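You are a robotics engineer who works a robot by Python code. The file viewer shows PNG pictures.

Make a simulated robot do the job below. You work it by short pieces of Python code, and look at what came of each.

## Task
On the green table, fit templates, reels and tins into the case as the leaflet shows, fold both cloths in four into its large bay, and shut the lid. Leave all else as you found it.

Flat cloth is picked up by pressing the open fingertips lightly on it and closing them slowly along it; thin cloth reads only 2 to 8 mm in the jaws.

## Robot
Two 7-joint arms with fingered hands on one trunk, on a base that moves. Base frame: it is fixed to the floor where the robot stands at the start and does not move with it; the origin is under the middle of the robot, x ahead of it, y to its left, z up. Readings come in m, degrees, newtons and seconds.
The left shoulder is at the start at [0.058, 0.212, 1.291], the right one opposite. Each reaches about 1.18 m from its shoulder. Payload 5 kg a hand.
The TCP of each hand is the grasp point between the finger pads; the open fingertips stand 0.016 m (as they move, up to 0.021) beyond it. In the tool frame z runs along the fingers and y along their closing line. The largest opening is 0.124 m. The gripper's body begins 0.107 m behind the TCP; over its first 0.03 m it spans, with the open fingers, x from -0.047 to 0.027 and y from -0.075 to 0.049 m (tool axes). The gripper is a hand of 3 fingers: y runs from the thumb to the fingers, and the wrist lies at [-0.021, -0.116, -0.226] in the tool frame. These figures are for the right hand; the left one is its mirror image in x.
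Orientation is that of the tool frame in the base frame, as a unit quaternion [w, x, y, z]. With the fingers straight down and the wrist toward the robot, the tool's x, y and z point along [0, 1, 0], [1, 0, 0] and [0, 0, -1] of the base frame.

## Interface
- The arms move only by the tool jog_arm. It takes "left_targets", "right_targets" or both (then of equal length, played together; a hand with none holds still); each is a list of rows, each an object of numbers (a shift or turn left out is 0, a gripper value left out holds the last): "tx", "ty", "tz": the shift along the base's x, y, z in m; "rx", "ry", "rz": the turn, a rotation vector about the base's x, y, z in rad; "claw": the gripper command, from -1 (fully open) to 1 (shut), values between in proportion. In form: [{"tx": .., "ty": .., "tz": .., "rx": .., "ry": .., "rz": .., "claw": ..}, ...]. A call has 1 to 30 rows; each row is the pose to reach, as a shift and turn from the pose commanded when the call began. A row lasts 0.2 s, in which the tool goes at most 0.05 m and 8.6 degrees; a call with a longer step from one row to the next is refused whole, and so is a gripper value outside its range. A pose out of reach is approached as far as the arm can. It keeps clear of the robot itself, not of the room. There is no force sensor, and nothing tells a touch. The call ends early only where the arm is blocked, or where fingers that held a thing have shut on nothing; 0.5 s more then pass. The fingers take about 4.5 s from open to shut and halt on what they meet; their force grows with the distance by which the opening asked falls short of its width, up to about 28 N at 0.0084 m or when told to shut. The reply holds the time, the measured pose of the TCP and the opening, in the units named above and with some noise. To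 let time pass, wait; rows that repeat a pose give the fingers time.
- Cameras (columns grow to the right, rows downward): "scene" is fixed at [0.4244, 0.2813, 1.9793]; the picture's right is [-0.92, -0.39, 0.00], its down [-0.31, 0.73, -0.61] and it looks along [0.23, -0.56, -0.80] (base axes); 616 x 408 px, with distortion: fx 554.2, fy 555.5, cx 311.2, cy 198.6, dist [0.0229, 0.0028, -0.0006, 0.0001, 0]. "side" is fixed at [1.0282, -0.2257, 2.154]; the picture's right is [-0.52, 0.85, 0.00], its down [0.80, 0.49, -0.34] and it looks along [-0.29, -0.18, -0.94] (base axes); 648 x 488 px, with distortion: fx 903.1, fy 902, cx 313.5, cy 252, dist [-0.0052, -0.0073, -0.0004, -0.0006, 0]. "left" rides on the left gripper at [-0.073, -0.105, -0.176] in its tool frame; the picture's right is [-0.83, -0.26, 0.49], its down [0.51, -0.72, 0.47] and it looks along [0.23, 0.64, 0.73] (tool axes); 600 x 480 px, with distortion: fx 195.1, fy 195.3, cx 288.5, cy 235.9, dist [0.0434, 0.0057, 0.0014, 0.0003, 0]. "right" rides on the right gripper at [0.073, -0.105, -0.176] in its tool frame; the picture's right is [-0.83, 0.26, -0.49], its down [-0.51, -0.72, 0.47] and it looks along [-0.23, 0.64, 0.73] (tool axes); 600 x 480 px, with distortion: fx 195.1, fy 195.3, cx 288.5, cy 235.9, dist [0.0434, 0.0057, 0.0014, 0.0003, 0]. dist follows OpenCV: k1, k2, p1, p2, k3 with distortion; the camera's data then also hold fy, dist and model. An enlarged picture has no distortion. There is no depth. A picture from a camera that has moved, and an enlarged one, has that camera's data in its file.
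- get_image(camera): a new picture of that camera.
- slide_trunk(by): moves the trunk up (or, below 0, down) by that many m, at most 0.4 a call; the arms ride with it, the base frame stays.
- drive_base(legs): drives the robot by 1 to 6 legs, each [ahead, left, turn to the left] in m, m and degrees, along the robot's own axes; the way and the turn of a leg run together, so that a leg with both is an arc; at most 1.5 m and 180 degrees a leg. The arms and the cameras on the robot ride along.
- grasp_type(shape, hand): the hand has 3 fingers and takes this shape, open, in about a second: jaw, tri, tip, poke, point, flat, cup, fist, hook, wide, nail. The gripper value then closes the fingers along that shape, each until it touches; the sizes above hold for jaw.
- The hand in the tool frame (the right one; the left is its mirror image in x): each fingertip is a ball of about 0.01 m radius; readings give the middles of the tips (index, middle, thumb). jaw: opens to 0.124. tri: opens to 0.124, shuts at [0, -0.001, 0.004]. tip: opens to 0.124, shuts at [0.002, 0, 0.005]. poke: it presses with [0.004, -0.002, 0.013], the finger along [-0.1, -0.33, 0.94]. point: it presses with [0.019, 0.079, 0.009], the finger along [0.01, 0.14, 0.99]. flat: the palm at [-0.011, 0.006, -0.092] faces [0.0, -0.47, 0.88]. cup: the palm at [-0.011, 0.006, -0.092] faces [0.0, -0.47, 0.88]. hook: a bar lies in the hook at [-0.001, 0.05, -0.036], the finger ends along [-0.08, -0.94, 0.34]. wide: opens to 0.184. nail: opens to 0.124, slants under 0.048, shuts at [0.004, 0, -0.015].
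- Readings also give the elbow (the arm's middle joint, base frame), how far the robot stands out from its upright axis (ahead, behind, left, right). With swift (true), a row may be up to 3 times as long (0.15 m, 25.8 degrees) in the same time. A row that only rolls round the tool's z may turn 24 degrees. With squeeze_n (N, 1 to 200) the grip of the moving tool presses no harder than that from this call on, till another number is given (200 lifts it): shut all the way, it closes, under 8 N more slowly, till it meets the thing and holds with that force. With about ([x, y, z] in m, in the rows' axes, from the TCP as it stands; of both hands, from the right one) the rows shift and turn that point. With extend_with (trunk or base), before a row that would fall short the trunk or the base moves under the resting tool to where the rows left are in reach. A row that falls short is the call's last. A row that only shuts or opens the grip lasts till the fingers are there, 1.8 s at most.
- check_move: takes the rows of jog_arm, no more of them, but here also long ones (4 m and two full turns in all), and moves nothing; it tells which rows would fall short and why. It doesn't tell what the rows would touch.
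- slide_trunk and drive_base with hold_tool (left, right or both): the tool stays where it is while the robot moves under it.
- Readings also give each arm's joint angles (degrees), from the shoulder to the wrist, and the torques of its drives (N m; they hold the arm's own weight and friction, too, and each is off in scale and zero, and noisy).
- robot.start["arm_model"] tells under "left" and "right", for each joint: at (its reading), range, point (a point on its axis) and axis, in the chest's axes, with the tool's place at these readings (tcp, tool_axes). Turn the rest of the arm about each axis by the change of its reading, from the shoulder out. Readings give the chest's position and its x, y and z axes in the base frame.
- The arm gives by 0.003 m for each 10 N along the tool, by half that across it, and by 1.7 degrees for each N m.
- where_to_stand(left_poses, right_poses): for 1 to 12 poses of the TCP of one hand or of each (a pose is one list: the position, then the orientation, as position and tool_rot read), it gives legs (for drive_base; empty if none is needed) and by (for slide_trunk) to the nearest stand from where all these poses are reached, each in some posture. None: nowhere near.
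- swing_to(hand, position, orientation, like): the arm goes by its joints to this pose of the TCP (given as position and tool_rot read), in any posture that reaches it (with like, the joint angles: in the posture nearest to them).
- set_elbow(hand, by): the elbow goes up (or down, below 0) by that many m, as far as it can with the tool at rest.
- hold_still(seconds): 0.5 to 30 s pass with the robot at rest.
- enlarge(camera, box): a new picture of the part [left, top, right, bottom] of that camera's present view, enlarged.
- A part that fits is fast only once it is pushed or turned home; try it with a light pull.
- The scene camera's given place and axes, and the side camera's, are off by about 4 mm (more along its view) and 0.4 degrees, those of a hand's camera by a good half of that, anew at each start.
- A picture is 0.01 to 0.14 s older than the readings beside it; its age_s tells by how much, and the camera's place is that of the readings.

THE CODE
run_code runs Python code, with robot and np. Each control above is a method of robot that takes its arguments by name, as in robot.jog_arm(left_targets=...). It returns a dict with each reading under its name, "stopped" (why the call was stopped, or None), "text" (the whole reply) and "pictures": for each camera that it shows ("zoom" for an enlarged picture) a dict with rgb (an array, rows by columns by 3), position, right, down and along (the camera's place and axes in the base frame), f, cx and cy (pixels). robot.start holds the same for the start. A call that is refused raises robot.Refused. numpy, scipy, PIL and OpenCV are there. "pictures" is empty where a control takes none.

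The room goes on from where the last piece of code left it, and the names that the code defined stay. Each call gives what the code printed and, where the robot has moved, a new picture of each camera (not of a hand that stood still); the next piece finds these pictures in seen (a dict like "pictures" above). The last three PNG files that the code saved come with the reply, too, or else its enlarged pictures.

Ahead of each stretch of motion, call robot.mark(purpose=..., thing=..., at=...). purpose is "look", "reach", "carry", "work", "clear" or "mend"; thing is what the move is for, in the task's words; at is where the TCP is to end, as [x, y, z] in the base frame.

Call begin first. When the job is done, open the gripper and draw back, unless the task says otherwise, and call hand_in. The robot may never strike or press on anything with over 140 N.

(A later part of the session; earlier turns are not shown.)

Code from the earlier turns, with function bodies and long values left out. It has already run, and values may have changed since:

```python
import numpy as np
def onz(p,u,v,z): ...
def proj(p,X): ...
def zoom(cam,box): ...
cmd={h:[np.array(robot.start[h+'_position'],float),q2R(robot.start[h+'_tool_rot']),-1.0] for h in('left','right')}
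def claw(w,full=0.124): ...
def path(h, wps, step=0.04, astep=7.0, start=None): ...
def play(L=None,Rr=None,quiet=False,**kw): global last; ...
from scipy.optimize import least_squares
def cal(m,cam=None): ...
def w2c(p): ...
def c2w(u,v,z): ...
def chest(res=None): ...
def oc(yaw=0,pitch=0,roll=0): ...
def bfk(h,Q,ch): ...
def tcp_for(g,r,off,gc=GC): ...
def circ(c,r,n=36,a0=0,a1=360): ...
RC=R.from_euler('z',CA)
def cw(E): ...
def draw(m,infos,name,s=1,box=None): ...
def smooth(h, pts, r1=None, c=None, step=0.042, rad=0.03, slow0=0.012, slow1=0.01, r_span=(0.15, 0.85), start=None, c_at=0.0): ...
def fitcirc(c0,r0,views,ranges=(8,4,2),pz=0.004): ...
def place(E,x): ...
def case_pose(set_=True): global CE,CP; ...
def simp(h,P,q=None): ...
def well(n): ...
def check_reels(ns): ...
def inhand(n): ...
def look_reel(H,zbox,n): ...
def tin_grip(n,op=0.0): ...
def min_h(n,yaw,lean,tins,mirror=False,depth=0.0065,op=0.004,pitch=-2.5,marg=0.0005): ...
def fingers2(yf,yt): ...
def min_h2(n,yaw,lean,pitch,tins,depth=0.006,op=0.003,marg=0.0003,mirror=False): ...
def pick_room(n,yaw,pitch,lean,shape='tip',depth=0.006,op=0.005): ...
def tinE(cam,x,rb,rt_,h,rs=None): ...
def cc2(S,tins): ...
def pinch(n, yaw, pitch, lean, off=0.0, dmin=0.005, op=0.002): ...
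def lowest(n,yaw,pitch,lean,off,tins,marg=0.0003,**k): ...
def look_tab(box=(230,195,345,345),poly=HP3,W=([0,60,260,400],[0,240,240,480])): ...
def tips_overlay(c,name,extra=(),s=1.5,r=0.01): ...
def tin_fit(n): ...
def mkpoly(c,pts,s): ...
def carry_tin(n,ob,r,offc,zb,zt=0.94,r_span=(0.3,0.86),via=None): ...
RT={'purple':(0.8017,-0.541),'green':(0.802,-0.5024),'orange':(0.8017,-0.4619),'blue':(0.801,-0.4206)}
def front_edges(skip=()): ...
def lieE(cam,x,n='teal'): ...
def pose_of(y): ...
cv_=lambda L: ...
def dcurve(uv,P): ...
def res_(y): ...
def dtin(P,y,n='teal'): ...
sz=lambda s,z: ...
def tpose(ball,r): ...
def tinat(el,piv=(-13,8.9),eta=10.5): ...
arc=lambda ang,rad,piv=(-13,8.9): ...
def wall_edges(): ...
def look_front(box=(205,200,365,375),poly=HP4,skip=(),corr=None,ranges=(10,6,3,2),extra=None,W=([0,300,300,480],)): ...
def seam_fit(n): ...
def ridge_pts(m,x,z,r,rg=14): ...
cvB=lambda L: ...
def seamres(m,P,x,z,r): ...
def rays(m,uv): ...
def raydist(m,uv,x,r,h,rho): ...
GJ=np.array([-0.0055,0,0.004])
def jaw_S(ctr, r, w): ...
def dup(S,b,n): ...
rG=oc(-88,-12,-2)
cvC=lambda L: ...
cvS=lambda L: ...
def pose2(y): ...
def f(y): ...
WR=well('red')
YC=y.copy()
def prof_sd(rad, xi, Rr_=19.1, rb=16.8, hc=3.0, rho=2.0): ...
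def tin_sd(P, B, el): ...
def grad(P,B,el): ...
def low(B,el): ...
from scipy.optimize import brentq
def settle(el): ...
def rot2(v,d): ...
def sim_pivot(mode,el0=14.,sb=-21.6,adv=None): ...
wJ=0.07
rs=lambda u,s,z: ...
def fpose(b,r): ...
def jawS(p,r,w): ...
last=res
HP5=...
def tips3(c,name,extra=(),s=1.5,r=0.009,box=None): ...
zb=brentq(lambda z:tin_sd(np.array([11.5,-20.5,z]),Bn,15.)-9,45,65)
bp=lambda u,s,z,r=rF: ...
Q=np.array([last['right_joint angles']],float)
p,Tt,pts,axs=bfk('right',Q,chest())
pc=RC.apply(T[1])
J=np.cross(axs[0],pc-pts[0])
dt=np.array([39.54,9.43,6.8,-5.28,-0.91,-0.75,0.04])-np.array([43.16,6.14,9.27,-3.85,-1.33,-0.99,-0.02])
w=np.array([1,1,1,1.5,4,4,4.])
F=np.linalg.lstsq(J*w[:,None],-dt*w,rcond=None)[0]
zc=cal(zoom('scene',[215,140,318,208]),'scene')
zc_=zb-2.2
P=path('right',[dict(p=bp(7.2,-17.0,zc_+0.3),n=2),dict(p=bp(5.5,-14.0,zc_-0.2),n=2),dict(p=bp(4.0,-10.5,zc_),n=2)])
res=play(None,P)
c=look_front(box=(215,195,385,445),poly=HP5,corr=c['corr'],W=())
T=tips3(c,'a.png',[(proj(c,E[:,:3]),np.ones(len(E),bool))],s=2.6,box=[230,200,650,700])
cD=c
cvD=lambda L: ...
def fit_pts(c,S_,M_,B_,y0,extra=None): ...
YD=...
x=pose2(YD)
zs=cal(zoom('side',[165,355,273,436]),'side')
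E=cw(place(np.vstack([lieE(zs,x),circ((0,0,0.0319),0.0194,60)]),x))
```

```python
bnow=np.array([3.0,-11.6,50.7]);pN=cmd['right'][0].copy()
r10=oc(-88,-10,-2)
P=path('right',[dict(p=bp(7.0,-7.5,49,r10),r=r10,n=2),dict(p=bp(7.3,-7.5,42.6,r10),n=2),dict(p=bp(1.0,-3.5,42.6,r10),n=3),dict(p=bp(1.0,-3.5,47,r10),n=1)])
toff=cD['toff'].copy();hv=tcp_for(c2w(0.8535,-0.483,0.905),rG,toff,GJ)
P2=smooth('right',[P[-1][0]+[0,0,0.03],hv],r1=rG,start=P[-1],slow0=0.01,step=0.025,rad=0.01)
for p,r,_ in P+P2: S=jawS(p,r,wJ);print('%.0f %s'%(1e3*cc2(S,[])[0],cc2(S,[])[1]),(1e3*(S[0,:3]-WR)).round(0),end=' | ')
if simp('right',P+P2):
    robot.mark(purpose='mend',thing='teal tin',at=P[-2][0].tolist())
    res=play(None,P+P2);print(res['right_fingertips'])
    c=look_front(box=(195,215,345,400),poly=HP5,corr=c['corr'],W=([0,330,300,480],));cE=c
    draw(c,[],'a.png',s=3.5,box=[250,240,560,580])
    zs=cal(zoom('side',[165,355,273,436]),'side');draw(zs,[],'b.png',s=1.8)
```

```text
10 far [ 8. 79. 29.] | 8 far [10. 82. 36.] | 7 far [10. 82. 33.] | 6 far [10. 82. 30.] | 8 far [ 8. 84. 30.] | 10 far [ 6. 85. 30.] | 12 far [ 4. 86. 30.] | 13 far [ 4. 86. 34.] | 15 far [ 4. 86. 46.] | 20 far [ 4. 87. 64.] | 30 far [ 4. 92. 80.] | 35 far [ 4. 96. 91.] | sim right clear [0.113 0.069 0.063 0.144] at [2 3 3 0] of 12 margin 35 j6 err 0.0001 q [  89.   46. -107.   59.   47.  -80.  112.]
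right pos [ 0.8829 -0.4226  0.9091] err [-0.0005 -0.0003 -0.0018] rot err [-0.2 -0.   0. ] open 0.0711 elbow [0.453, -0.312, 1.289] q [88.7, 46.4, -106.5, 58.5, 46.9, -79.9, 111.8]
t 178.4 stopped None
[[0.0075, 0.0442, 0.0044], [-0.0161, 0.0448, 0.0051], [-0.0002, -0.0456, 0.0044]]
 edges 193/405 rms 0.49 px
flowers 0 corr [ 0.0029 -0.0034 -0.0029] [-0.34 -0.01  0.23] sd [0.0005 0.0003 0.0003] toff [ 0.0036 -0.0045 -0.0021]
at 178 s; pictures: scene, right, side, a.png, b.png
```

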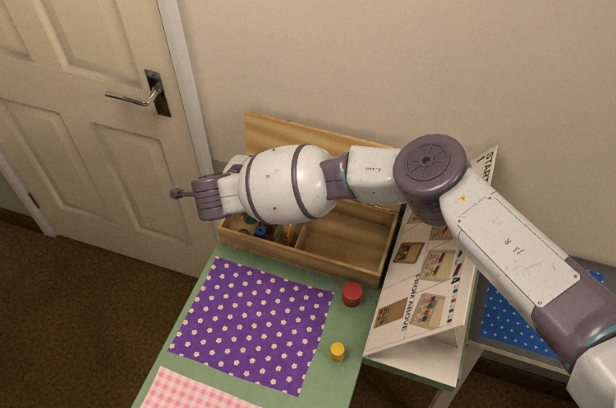

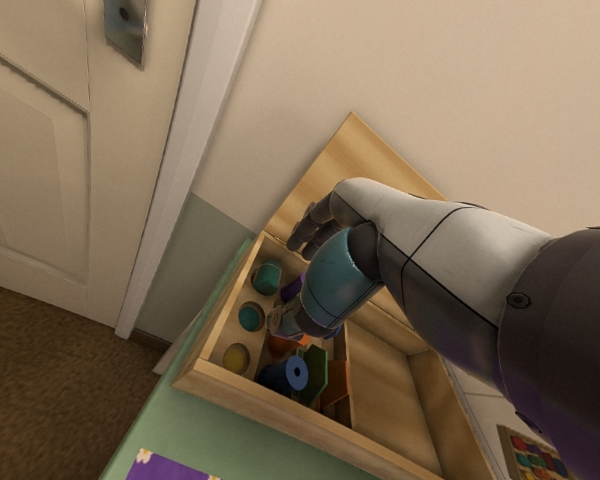

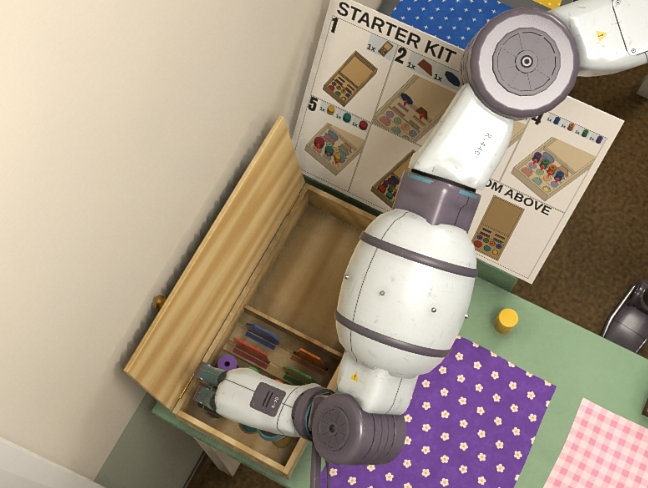

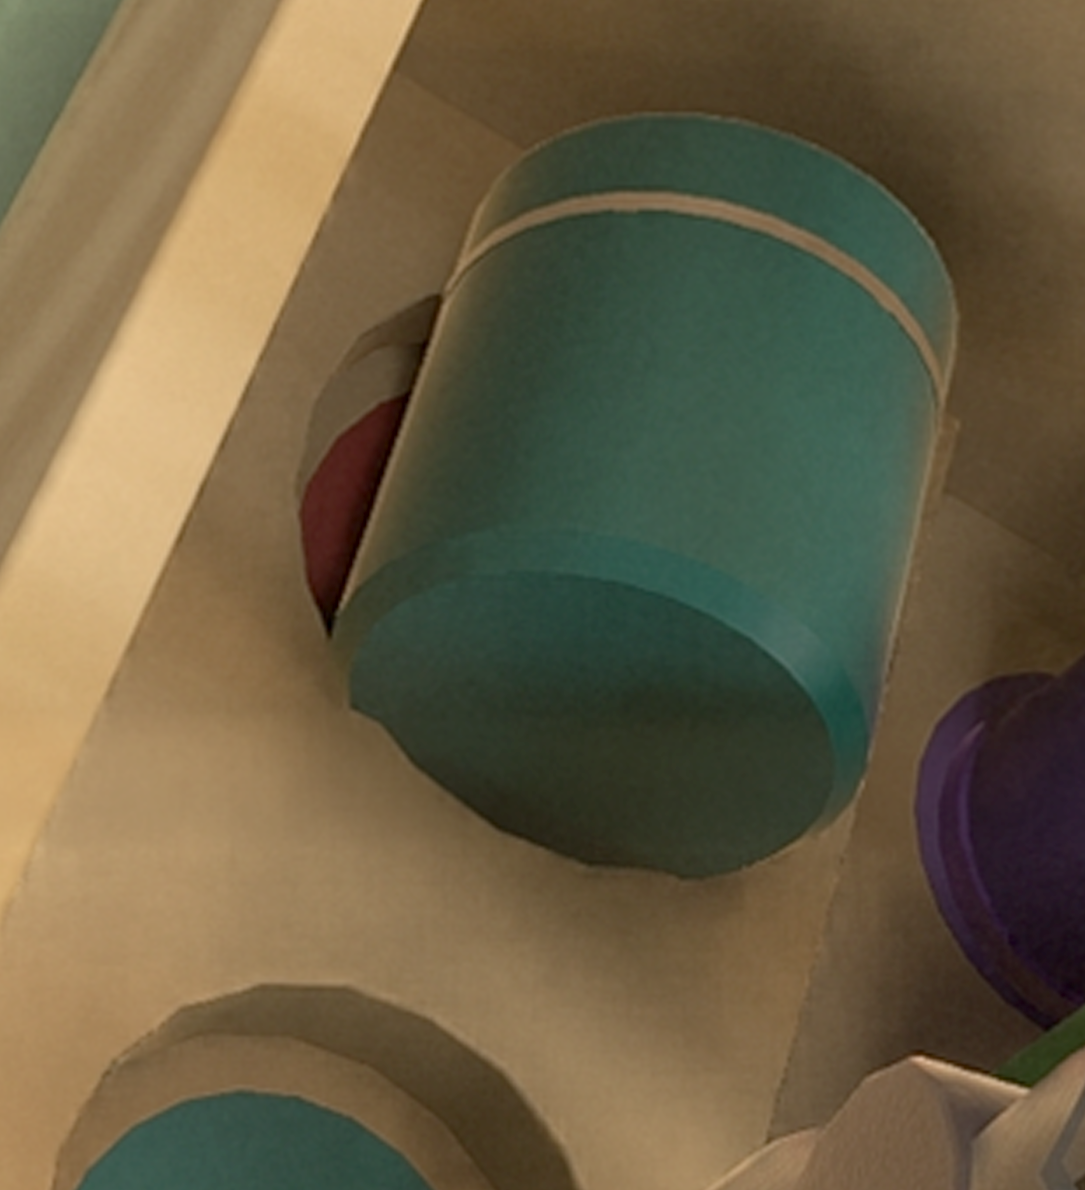

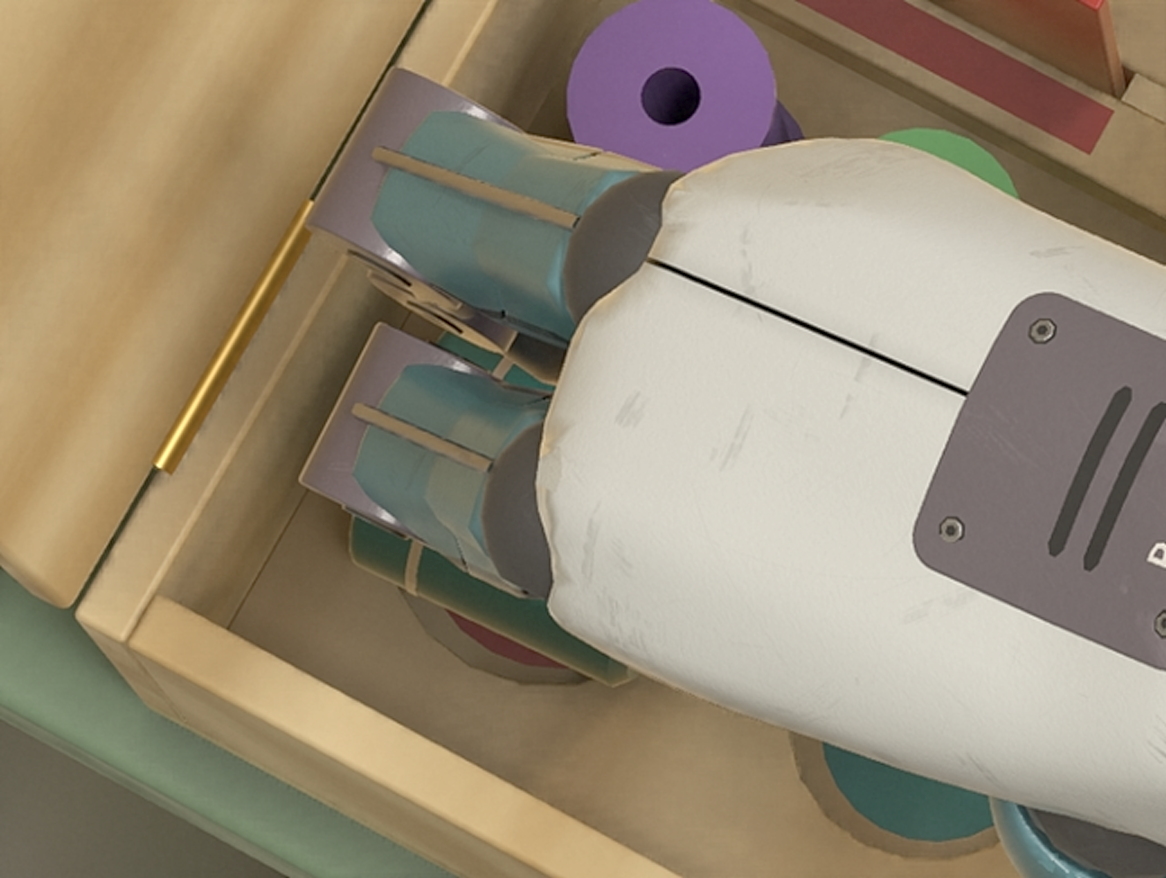

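```python
a=case_pose();WR=well('red');W0=well('teal')
zs=cal(zoom('side',[165,355,273,436]),'side')
for n in('purple',):
    xx,s_,i=fitcirc(np.r_[RT[n],0.860],0.0039,[zs],(5,3,2),pz=0.0002);print(n,xx[:2]-RT[n]);dRT=xx[:2]-RT[n]
cvE=lambda L:(np.array(L,float)+0.5)/3.5-0.5+[250,240]
ex_=lambda x:np.r_[raydist(zs,cvS([(350,535),(365,568),(450,607),(530,645),(610,683)]),x,0.0191,0.042,0.002),seamres(zs,cvS([(411,570),(415,548),(502,370)]),x,0.0319,0.0194)]
YE=fit_pts(cE,cvE([(490,190),(530,148),(590,122),(680,112),(770,124),(850,162),(915,222),(952,290),(940,440),(905,600),(872,750),(455,275),(410,400),(345,605)]),cvE([(470,258),(520,222),(590,202),(660,200),(740,213),(820,250),(890,302),(935,370)]),cvE([(355,665),(395,608),(460,578),(540,570),(630,585),(720,625),(790,682),(830,750),(825,815)]),np.r_[WR+[0,0.003,0.019],-1.57,0.01],extra=ex_)
RIM=np.c_[np.linspace(0,20,21),np.full(21,24.),np.full(21,8.9)]
def settle(el):
    z=-low(np.array([0,0.]),el);s_=brentq(lambda s_:tin_sd(RIM,np.array([s_,z]),el).min()-0.05,-8,29 if el>8 else 26);return np.array([s_,z])
def sim2(mode,sb=-22.,rb=8.5):
    B=settle(0.);zb=brentq(lambda z:tin_sd(np.array([0,sb,z]),B,0.)-rb,36,60);b=np.array([sb,zb]);out=[]
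    for el in np.arange(0,90,1.):
        g=grad(np.r_[0,b],B,el);cp=b-rb*g[1:];pv=RIM[0];e=np.radians(el);com=B+21*np.array([-np.cos(e),np.sin(e)]);B1=settle(el+1) if mode=='ladder' and el<89 else pv[1:]+rot2(B-pv[1:],1)
        mv=B1+rot2(cp-B,1)-cp;L=np.array([-mv[1],mv[0]]);L/=np.linalg.norm(L)
        out.append((el,*B,*b,*com,np.tan(np.arctan2(g[1]*L[1]-g[2]*L[0],g[1:]@L)),np.degrees(np.arctan2(g[1],g[2]))))
        b=B1+rot2(cp-B,1)+rb*g[1:];B=B1;g2=grad(np.r_[0,b],B,el+1);b=b+g2[1:]*(rb-tin_sd(np.r_[0,b],B,el+1))
    return np.array(out)
print('el Bs Bz | ball | com | mu | normal')
PVa=sim2('stick');PVb=sim2('ladder');print(np.c_[PVa,PVb[:,1:]][::6].round(1))
```

```text
edges 415/644 rms 0.34 px
case shift [-0.0013 -0.0003] turn 0.05
purple [-0.0001 -0.0006]
[ 0.8523 -0.5355  0.8243] [ 0.1016 -0.3398 18.5538] [-87.0568   0.4162] rms 0.78 [0.0001 0.0002 0.0002 0.0038 0.0055]
base centre [-1.  20.6 18.4] lowest [-0.4 20.5  1.6] highest [-1.6 20.7 35.2]
chamfer centre [-0.8 17.6 18.4] lowest [-0.1 17.5 -0.7] highest [-1.5 17.7 37.5]
lid centre [  1.1 -20.3  18.7] lowest [  1.8 -20.4   0.2] highest [  0.5 -20.2  37.2]
el Bs Bz | ball | com | mu | normal
[[  0.   24.   19.1 -22.   44.8   2.9  19.1   0.3 -35.6  24.   19.1 -22.   44.8   2.9  19.1   0.3 -35.6]
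 [  6.   25.   19.  -18.8  49.    4.1  21.2   0.3 -32.1  25.   18.7 -18.8  48.6   4.1  20.9   0.3 -32.1]
 [ 12.   26.1  18.9 -15.1  52.8   5.5  23.3   0.2 -32.1  25.9  18.1 -15.3  52.    5.4  22.4   0.1 -32.1]
 [ 18.   27.1  18.6 -11.1  56.2   7.1  25.1   0.1 -32.1  26.7  17.2 -11.5  54.8   6.7  23.7   0.  -32.1]
 [ 24.   28.1  18.2  -6.7  59.2   8.9  26.8   0.  -28.6  27.2  16.2  -7.6  57.2   8.   24.8  -0.  -28.6]
 [ 30.   29.1  17.8  -2.1  61.8  10.9  28.3  -0.1 -28.6  27.5  15.   -3.7  59.    9.3  25.5  -0.1 -28.6]
 [ 36.   30.   17.2   2.8  63.8  13.   29.5  -0.2 -28.6  27.4  13.7   0.2  60.3  10.4  26.   -0.3 -28.6]
 [ 42.   30.8  16.5   7.8  65.4  15.2  30.6  -0.2 -25.5  27.2  12.5   4.2  61.3  11.6  26.5  -0.2 -25.5]
 [ 48.   31.5  15.8  13.   66.4  17.5  31.4  -0.3 -25.1  26.5  11.2   8.   61.9  12.5  26.8  -0.4 -25.1]
 [ 54.   32.2  14.9  18.2  66.9  19.9  31.9  -0.4 -25.1  25.3   9.9  11.3  61.9  12.9  26.9  -0.6 -25.1]
 [ 60.   32.8  14.   23.5  66.9  22.3  32.2  -0.5 -22.5  23.    8.4  13.7  61.2  12.5  26.6  -1.2 -22.5]
 [ 66.   33.3  13.1  28.7  66.3  24.8  32.3  -0.6 -21.5  19.2   6.8  14.7  60.1  10.7  26.    1.3 -21.5]
 [ 72.   33.7  12.1  33.8  65.2  27.2  32.1  -0.6 -18.   12.4   5.2  12.6  58.3   5.9  25.2   0.1 -18. ]
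 [ 78.   34.   11.1  38.8  63.7  29.6  31.6  -0.6 -12.    6.6   3.5  11.4  56.2   2.2  24.   -1.6 -12. ]
 [ 84.   34.1  10.   43.6  61.8  31.9  30.9  -0.6  -6.    5.5   1.8  14.9  53.5   3.3  22.6  -0.9  -6. ]]
at 178 s; pictures: 565_zoom.png, 566_zoom.png, 567_zoom.png
```

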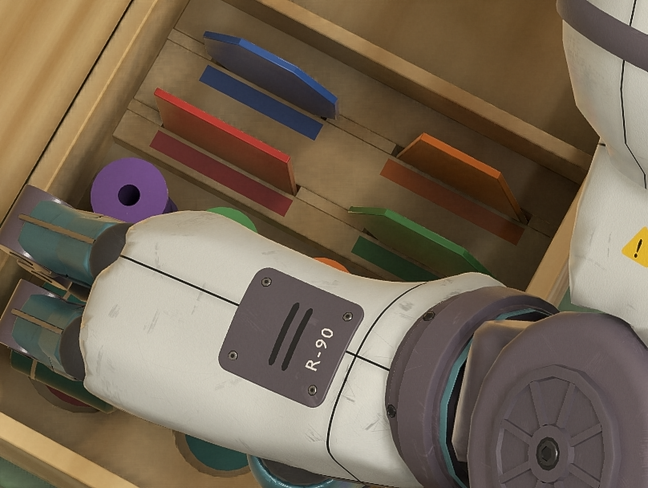

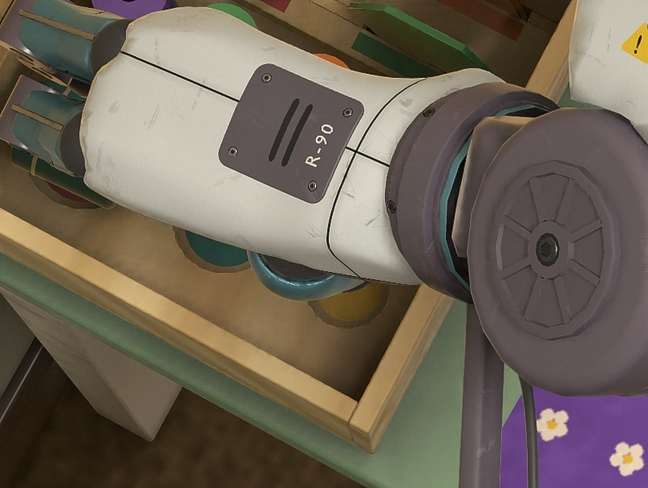

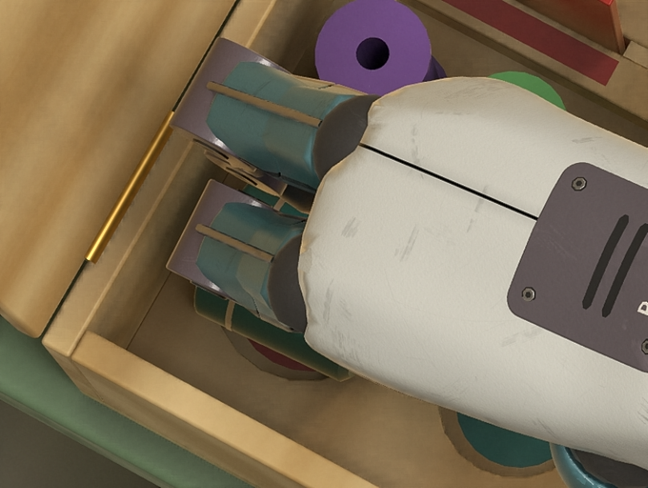

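```python
for n in RT: RT[n]=tuple(np.array(RT[n])+[0,-0.0005])
toff=cE['toff']+np.array([0.0006,-0.0008,0]);wT=0.05
FI=np.array([-0.0018,wT/2+0.0105,0.0054])
ipose=lambda b,r:RC.apply(b)-r.apply(FI)-toff
rI=oc(-88,-19,-2)
P=path('right',[dict(p=ipose(rs(0.7,-6,84),rI),r=rI,c=claw(wT),n=9),dict(p=ipose(rs(0.7,-17,68),rI),n=3),dict(p=ipose(rs(0.7,-20,52),rI),n=3)])
robot.mark(purpose='mend',thing='teal tin',at=P[-1][0].tolist())
res=robot.grasp_type(shape='tip',hand='right');last=res;cmd['right'][2]=-1.0;print(res['right_fingertips'],res['right_opening'])
if simp('right',P):
    res=play(None,P);print(res['right_fingertips'],res['right_joint torques'])
    HP6=np.array([(-0.13,0.36),(-0.10,0.50),(0.05,0.52),(0.25,0.50),(0.9,0.7),(0.9,-0.35),(0.2,-0.34),(-0.03,0.04),(-0.01,0.135),(0.09,0.15),(0.05,0.27),(-0.05,0.29)])
    c=look_front(box=(215,195,385,445),poly=HP6,corr=c['corr'],W=())
    x=pose2(YE);E=cw(place(np.vstack([lieE(c,x),circ((0,0,0.0319),0.0194,60)]),x))
    T=tips3(c,'a.png',[(proj(c,E[:,:3]),np.ones(len(E),bool))],s=2.6,box=[230,100,650,700]);print((T-WR)*1e3)
    zs=cal(zoom('side',[160,350,268,431]),'side');draw(zs,[(proj(zs,RC.apply(T)),np.ones(3,bool))],'b.png',s=1.8)
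```

```text
[[-0.0001, 0.0699, 0.0024], [-0.0127, -0.0052, -0.051], [-0.0004, -0.0708, 0.0014]] 0.1103
sim right clear [0.108 0.066 0.059 0.134] at [14 14 14 14] of 15 margin 35 j6 err 0.0001 q [  83.   42. -109.   50.   42.  -75.  115.]
right pos [ 0.8807 -0.4601  0.8521] err [ 0.0002 -0.0002 -0.0011] rot err [-0.3 -0.2 -0.1] open 0.0514 elbow [0.4659, -0.285, 1.2491] q [83.4, 42.1, -109.4, 49.3, 41.9, -75.3, 115.6]
t 183.0 stopped None
[[0.0008, 0.035, 0.0044], [-0.0128, -0.0041, -0.0569], [0.0008, -0.0358, 0.0036]] [41.66, 5.53, 9.9, -4.1, -1.16, -0.8, -0.04]
 edges 183/403 rms 0.55 px
flowers 0 corr [ 0.0037 -0.0043 -0.0028] [-0.3   0.05  0.21] sd [0.0002 0.0002 0.0002] toff [ 0.0042 -0.0052 -0.0019]
[[  3.5963 -19.2212  52.0697]
 [ -9.9964  37.8387  97.1348]
 [  1.2071  47.7156  29.1126]]
at 183 s; pictures: scene, right, side, a.png, b.png
```

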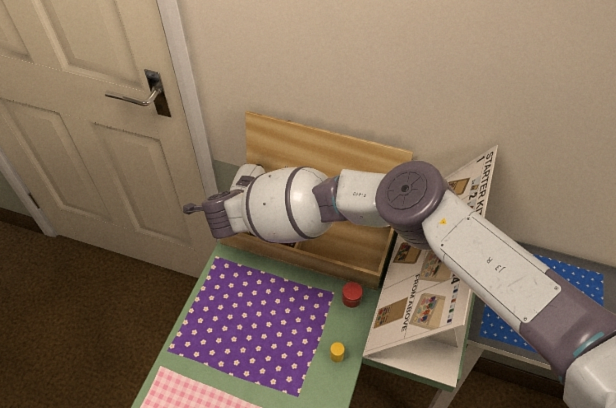

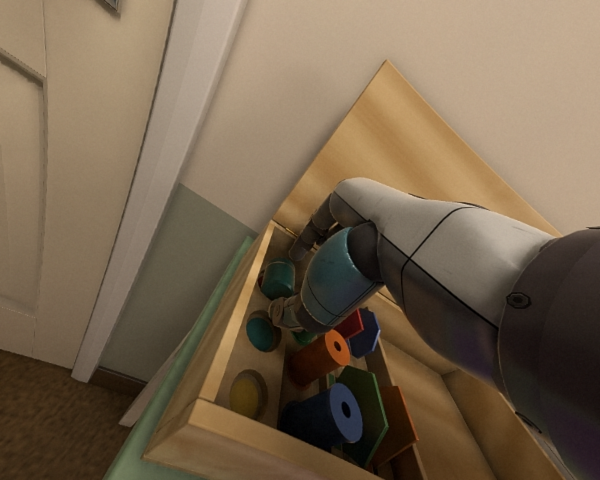

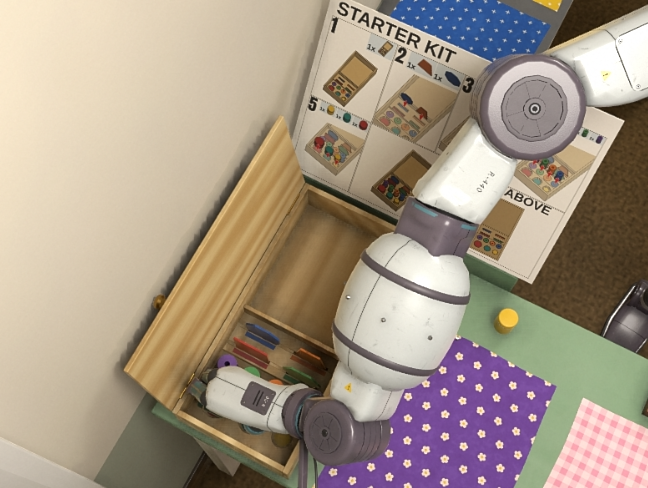

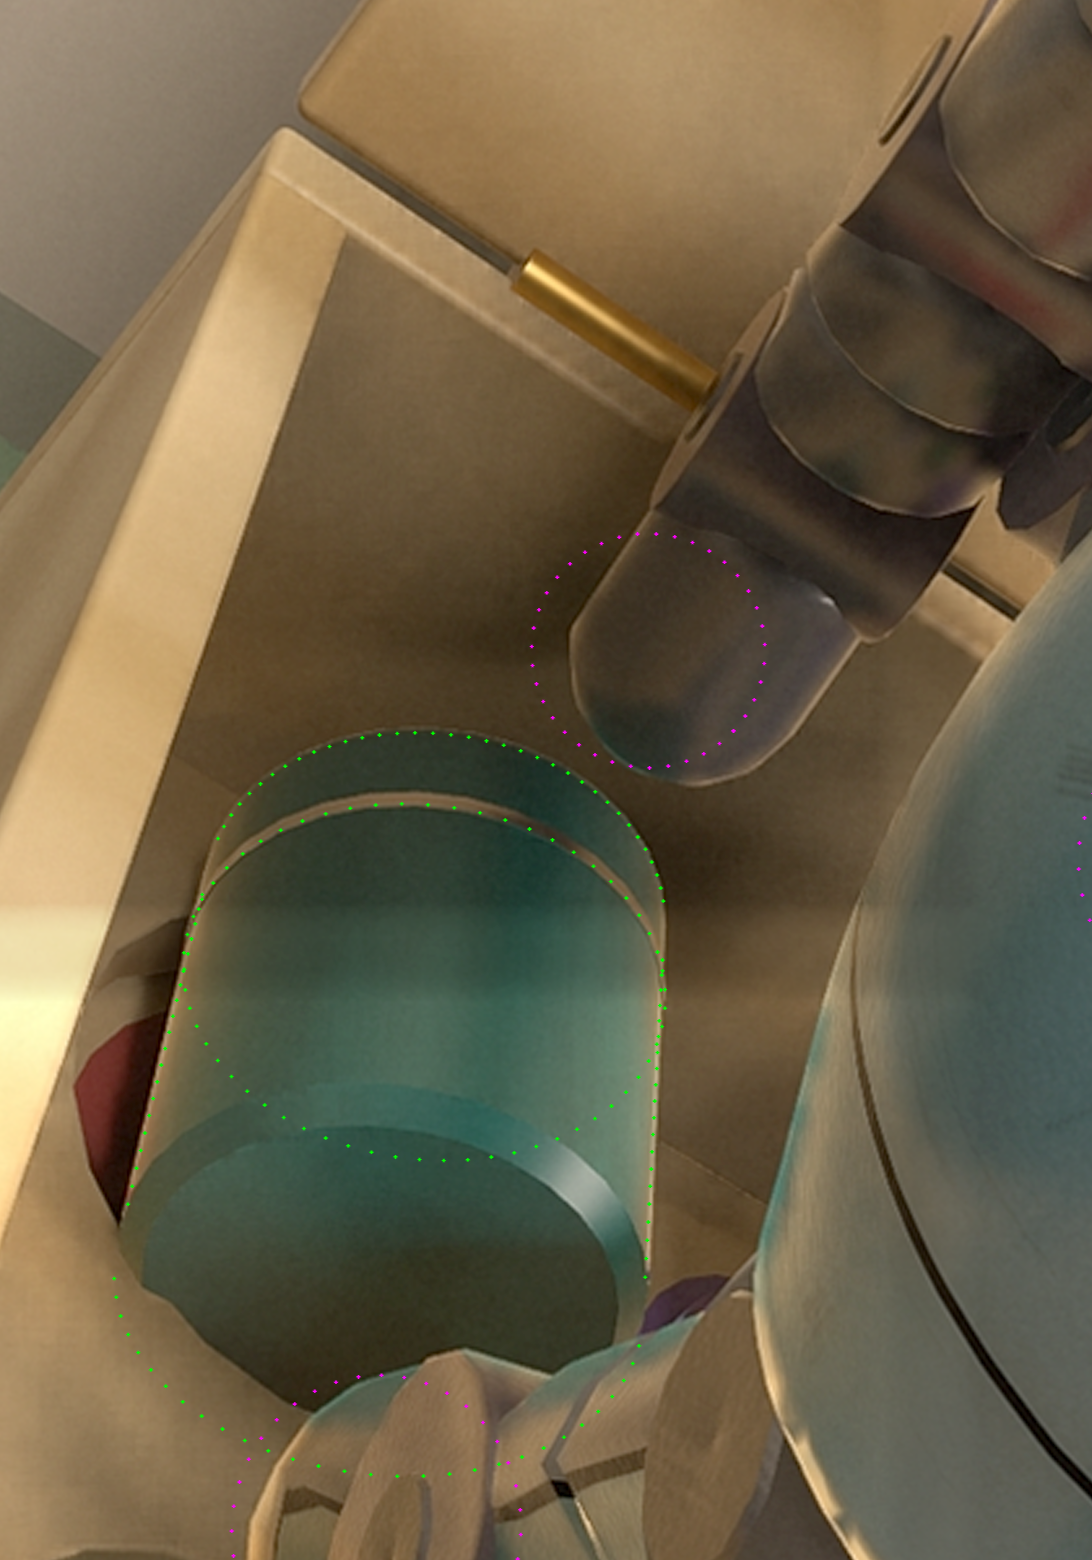

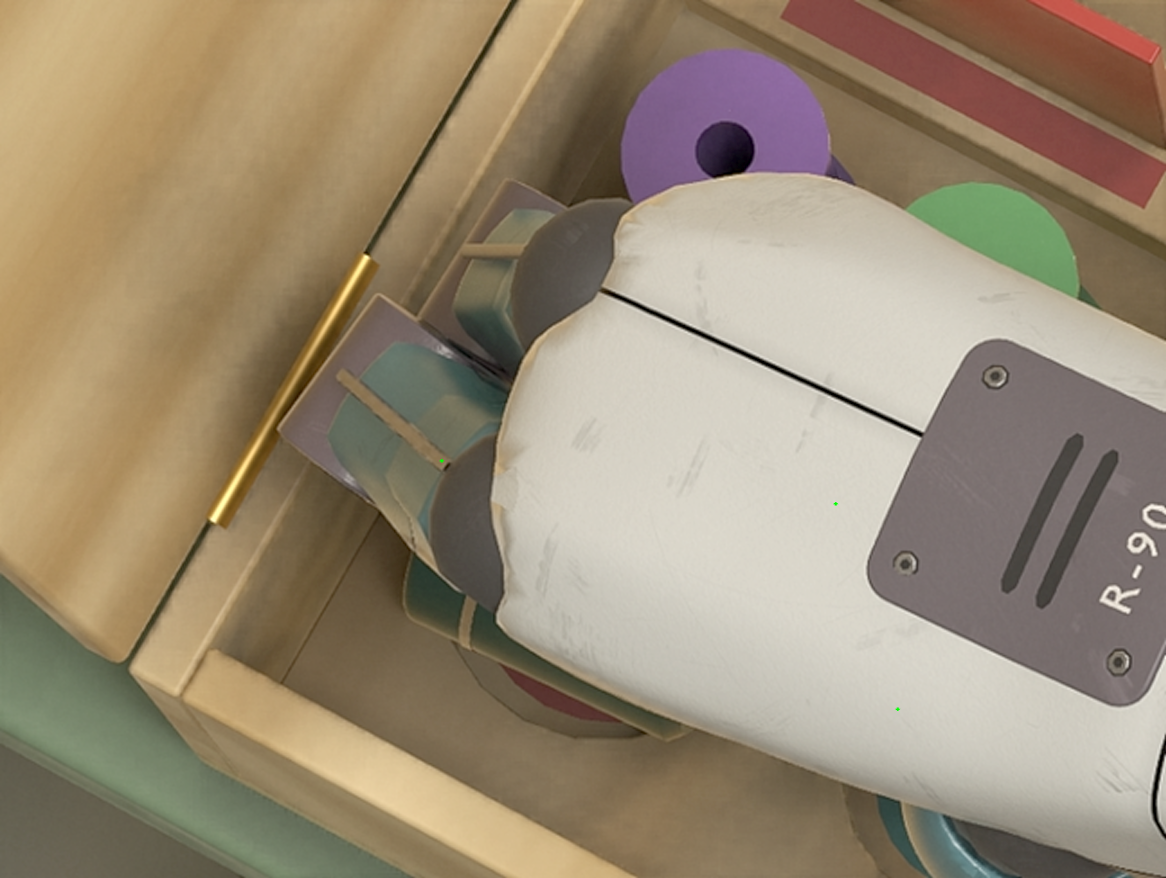

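```python
for nm,px,z in(('old DIP',(292,505),0.872),('old PIP',(303,503),0.892),('now PIP',(327,362),0.892)): print(nm,((w2c(onz(zs,px[0]/1.8,px[1]/1.8,z))-WR)*1e3).round(1))
def force(t0,pc):
    Q=np.array([last['right_joint angles']],float);p,Tt,pts,axs=bfk('right',Q,chest());J=np.cross(axs[0],pc-pts[0]);dt=np.array(last['right_joint torques'])-t0;w=np.array([1,1,1,1.5,4,4,4.])
    F=np.linalg.lstsq(J*w[:,None],-dt*w,rcond=None)[0];print('force on hand (u,v,z)',RC.inv().apply(F).round(1),'res',(J@F+dt).round(1));return F
t0=np.array(last['right_joint torques']);bnow=np.array([0.3,-19.2,52.0]);pN=cmd['right'][0].copy();pM=np.array(last['right_position'])
ip=lambda u,s,z,r=rI:pN+RC.apply((np.array([u,s,z])-bnow)*1e-3)+rI.apply(FI)-r.apply(FI)
where=lambda:bnow+RC.inv().apply(np.array(last['right_position'])-pM)*1e3
P=path('right',[dict(p=ip(0.6,-21.7,48),n=1),dict(p=ip(0.6,-21.7,44.3),n=2)])
robot.mark(purpose='mend',thing='teal tin',at=P[-1][0].tolist())
res=play(None,P);print(res['right_fingertips'],where());force(t0,RC.apply(rs(0,-22,40)))
c=look_front(box=(215,195,385,445),poly=HP6,corr=c['corr'],W=())
x=pose2(YE);E=cw(place(np.vstack([lieE(c,x),circ((0,0,0.0319),0.0194,60)]),x))
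T=tips3(c,'a.png',[(proj(c,E[:,:3]),np.ones(len(E),bool))],s=2.6,box=[230,200,650,700]);print((T-WR)*1e3)
```

```text
old DIP [ 19.7 -30.7  66.3]
old PIP [ 21.  -25.2  86.3]
now PIP [  3.5 -31.9  86.3]
right pos [ 0.8815 -0.4607  0.8459] err [0.0006 0.0016 0.0004] rot err [-0.8 -0.2 -0.2] open 0.0508 elbow [0.4679, -0.2789, 1.2428] q [82.5, 41.3, -109.3, 47.8, 41.5, -74.7, 115.8]
t 184.1 stopped None
[[0.0002, 0.0342, 0.0054], [-0.0128, -0.0041, -0.0569], [0.0008, -0.0358, 0.0036]] [  1.0607 -19.849   45.8   ]
force on hand (u,v,z) [-0.3  4.   4. ] res [ 0.8  1.  -0.9  0.7  0.1  0.1 -0. ]
 edges 175/401 rms 0.56 px
flowers 0 corr [ 0.0038 -0.0044 -0.0028] [-0.27  0.04  0.2 ] sd [0.0002 0.0002 0.0002] toff [ 0.0043 -0.0052 -0.002 ]
[[  3.7216 -19.3667  44.8704]
 [ -9.12    37.7627  90.5706]
 [  2.118   46.9562  22.4582]]
at 184 s; pictures: scene, right, side, a.png
```

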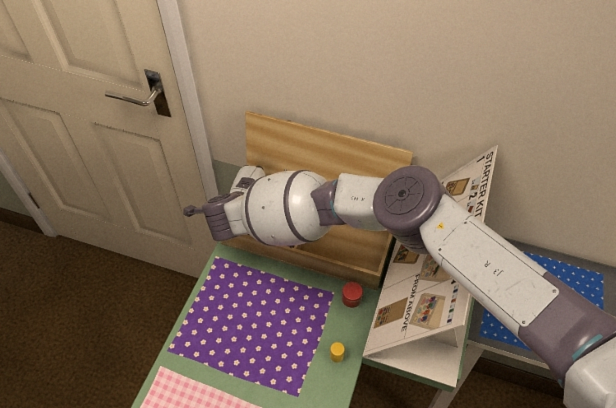

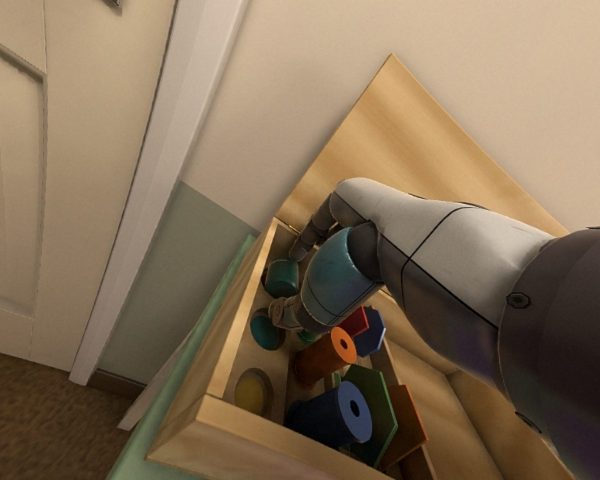

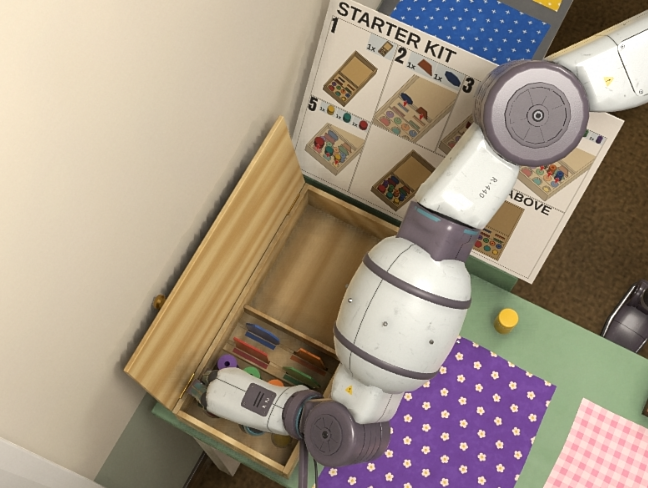

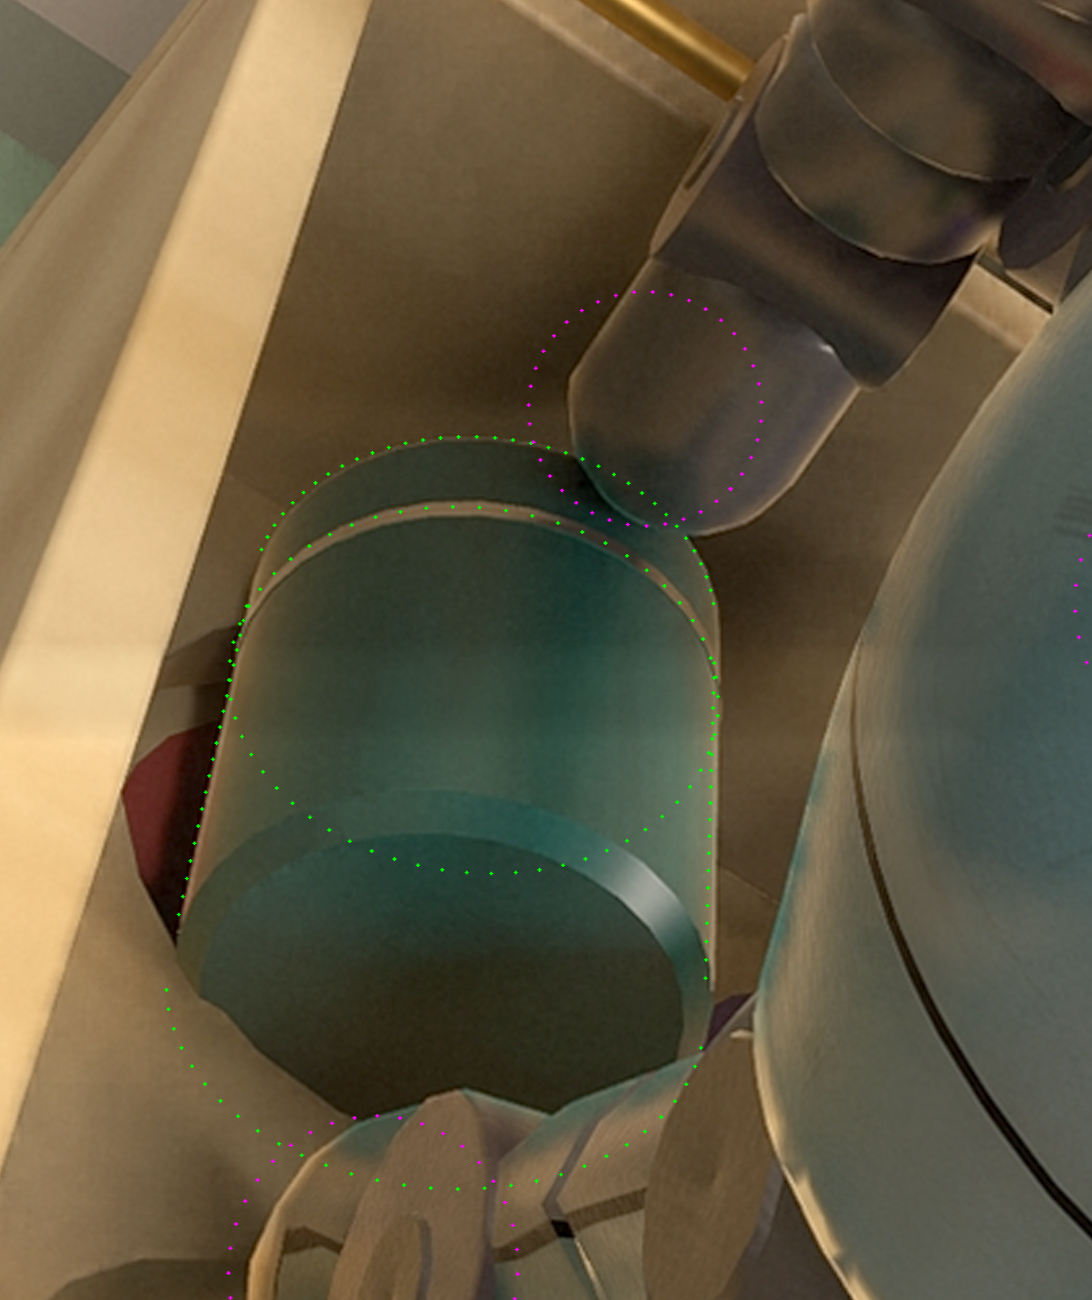

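```python
P=path('right',[dict(p=ip(0.8,-19.0,43.4),n=1),dict(p=ip(0.8,-13.5,43.2),n=3)])
robot.mark(purpose='mend',thing='teal tin',at=P[-1][0].tolist())
res=play(None,P);print(res['right_fingertips'],where());force(t0,RC.apply(rs(0,-15,38)))
c=look_front(box=(215,195,385,445),poly=HP6,corr=c['corr'],W=())
x=pose2(YE);E=cw(place(np.vstack([lieE(c,x),circ((0,0,0.0319),0.0194,60)]),x))
T=tips3(c,'a.png',[(proj(c,E[:,:3]),np.ones(len(E),bool))],s=2.6,box=[230,200,650,700]);print((T-WR)*1e3)
zs=cal(zoom('side',[160,350,268,431]),'side');E=cw(place(np.vstack([lieE(zs,x),circ((0,0,0.0319),0.0194,60)]),x));draw(zs,[(proj(zs,E[:,:3]),np.ones(len(E),bool))],'b.png',s=1.8)
```

```text
right pos [ 0.8803 -0.4558  0.8442] err [-0.0003 -0.0017 -0.0002] rot err [-0.6 -0.2 -0.1] open 0.0525 elbow [0.468, -0.28, 1.2431] q [82.5, 41.4, -109.0, 48.5, 41.4, -75.3, 116.1]
t 185.5 stopped None
[[0.0006, 0.0369, 0.0053], [-0.0128, -0.0041, -0.0569], [0.0008, -0.0358, 0.0036]] [  0.1708 -14.8834  44.1   ]
force on hand (u,v,z) [ 0.2 -0.6  3.5] res [ 0.1 -0.1 -0.1 -0.1  0.   0.   0. ]
 edges 160/399 rms 0.56 px
flowers 0 corr [ 0.0037 -0.0042 -0.0028] [-0.36  0.07  0.27] sd [0.0002 0.0002 0.0002] toff [ 0.0043 -0.0053 -0.0017]
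[[  3.4697 -17.0032  44.3759]
 [-10.011   42.4634  89.2244]
 [  1.1339  51.86    21.1246]]
at 186 s; pictures: scene, right, side, a.png, b.png
```

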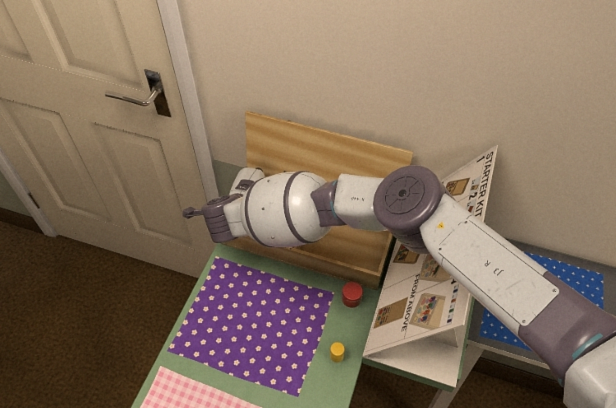

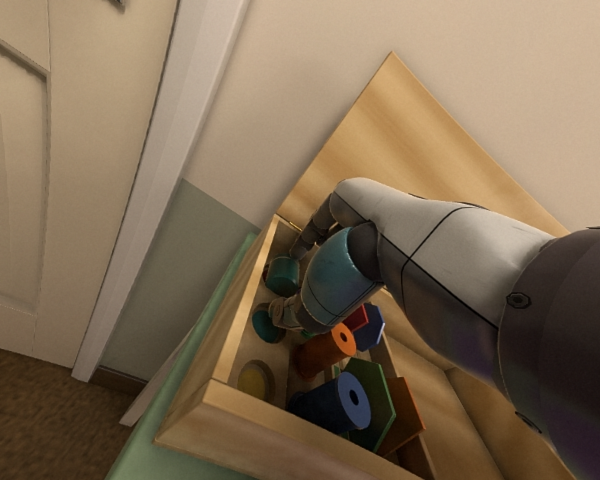

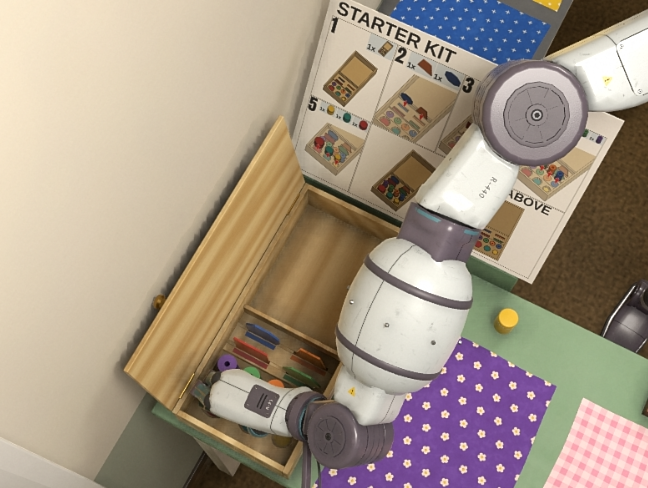

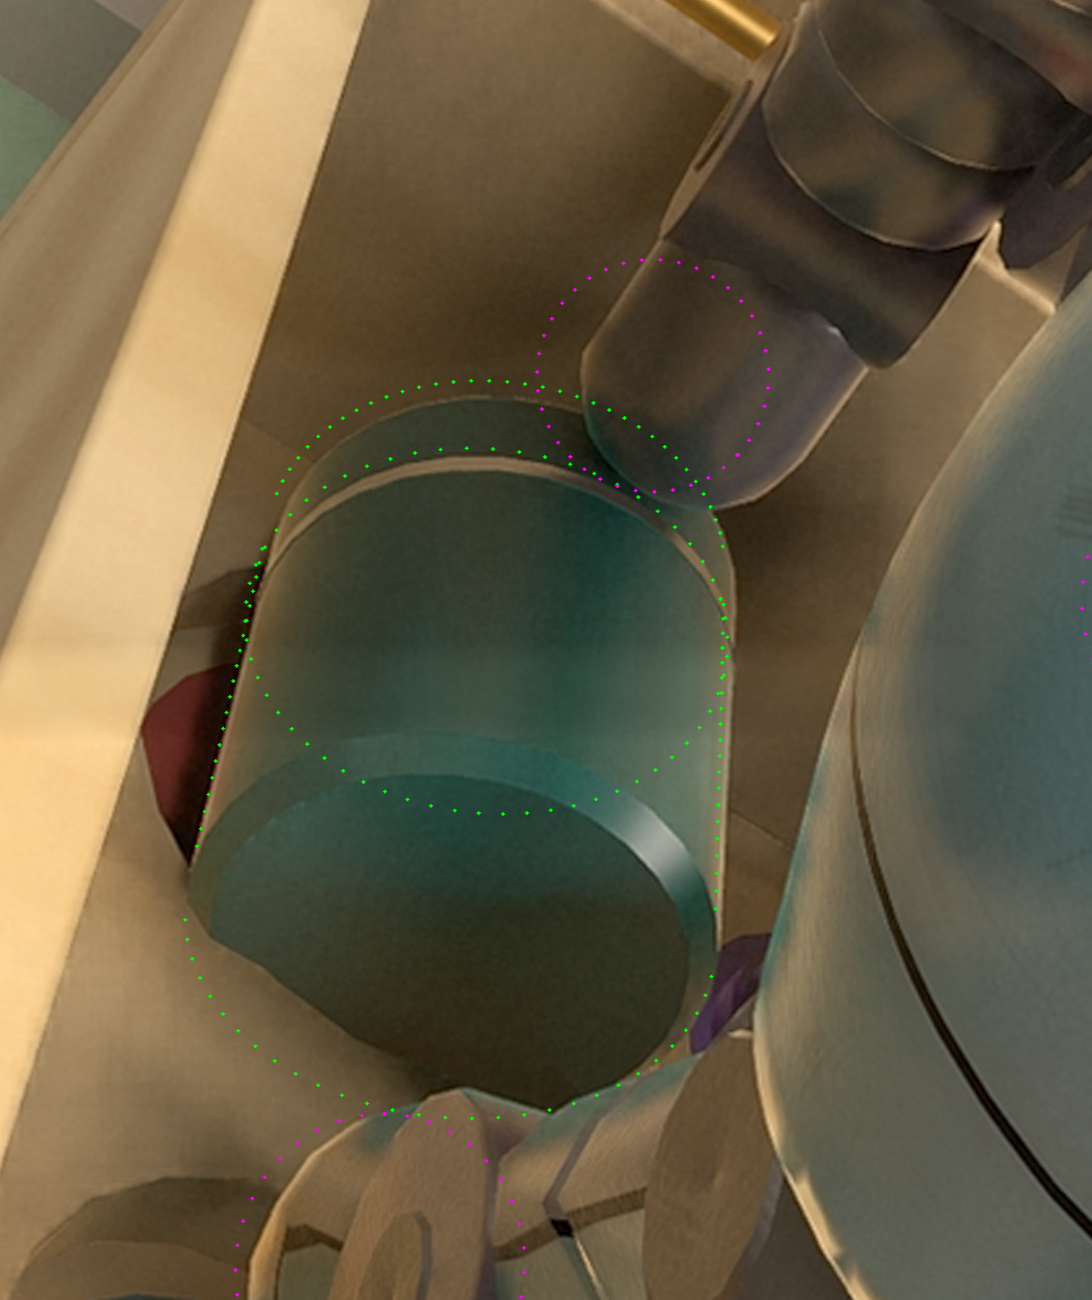

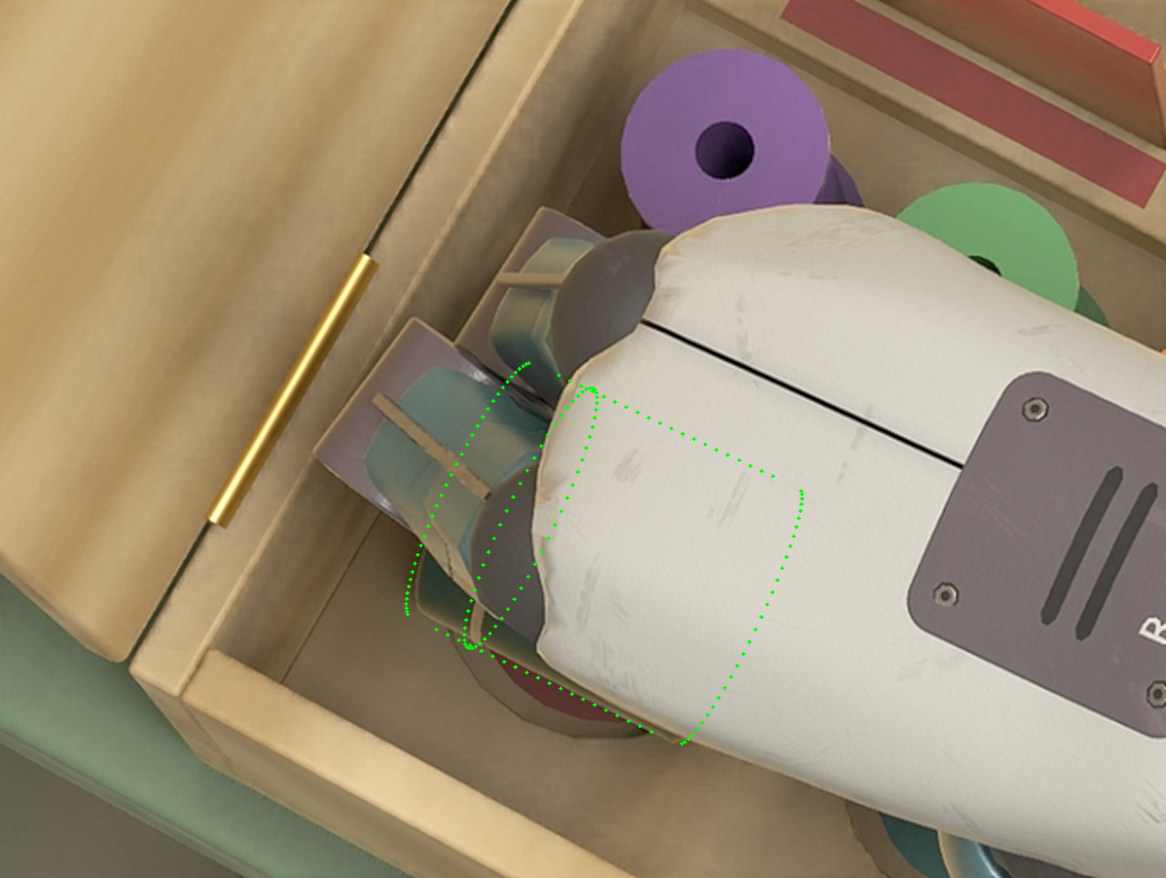

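```python
cF=c
ex_=lambda x:np.r_[raydist(zs,cvS([(415,595),(435,622),(520,663),(600,703),(672,740)]),x,0.0191,0.042,0.002),seamres(zs,cvS([(477,630),(479,610)]),x,0.0319,0.0194)]
YF=fit_pts(cF,cvD([(300,490),(350,437),(410,405),(480,396),(560,404),(722,535),(736,590),(732,700),(722,900),(268,560),(235,690),(195,855)]),cvD([(285,545),(330,502),(400,472),(470,463),(550,474),(620,500),(680,548),(720,605)]),cvD([(212,890),(250,830),(320,787),(420,774),(510,786),(590,826),(655,885),(687,960),(675,1035)]),YE,extra=ex_)
a=case_pose(False)
```

```text
[ 0.8519 -0.5334  0.8247] [-0.3625  1.7503 18.9764] [-89.2043  -0.3023] rms 1.34 [0.0001 0.0002 0.0001 0.0031 0.0037]
base centre [-0.7 22.7 19.1] lowest [-0.9 22.8  2.3] highest [-0.4 22.7 35.9]
chamfer centre [-0.6 19.7 19.1] lowest [-0.9 19.8 -0. ] highest [-0.3 19.7 38.2]
lid centre [ -0.1 -18.2  18.9] lowest [ -0.3 -18.2   0.4] highest [  0.2 -18.3  37.4]
 edges 434/644 rms 0.35 px
case shift [-0.0013 -0.0003] turn 0.05
at 186 s; pictures: 601_zoom.png, 602_zoom.png
```

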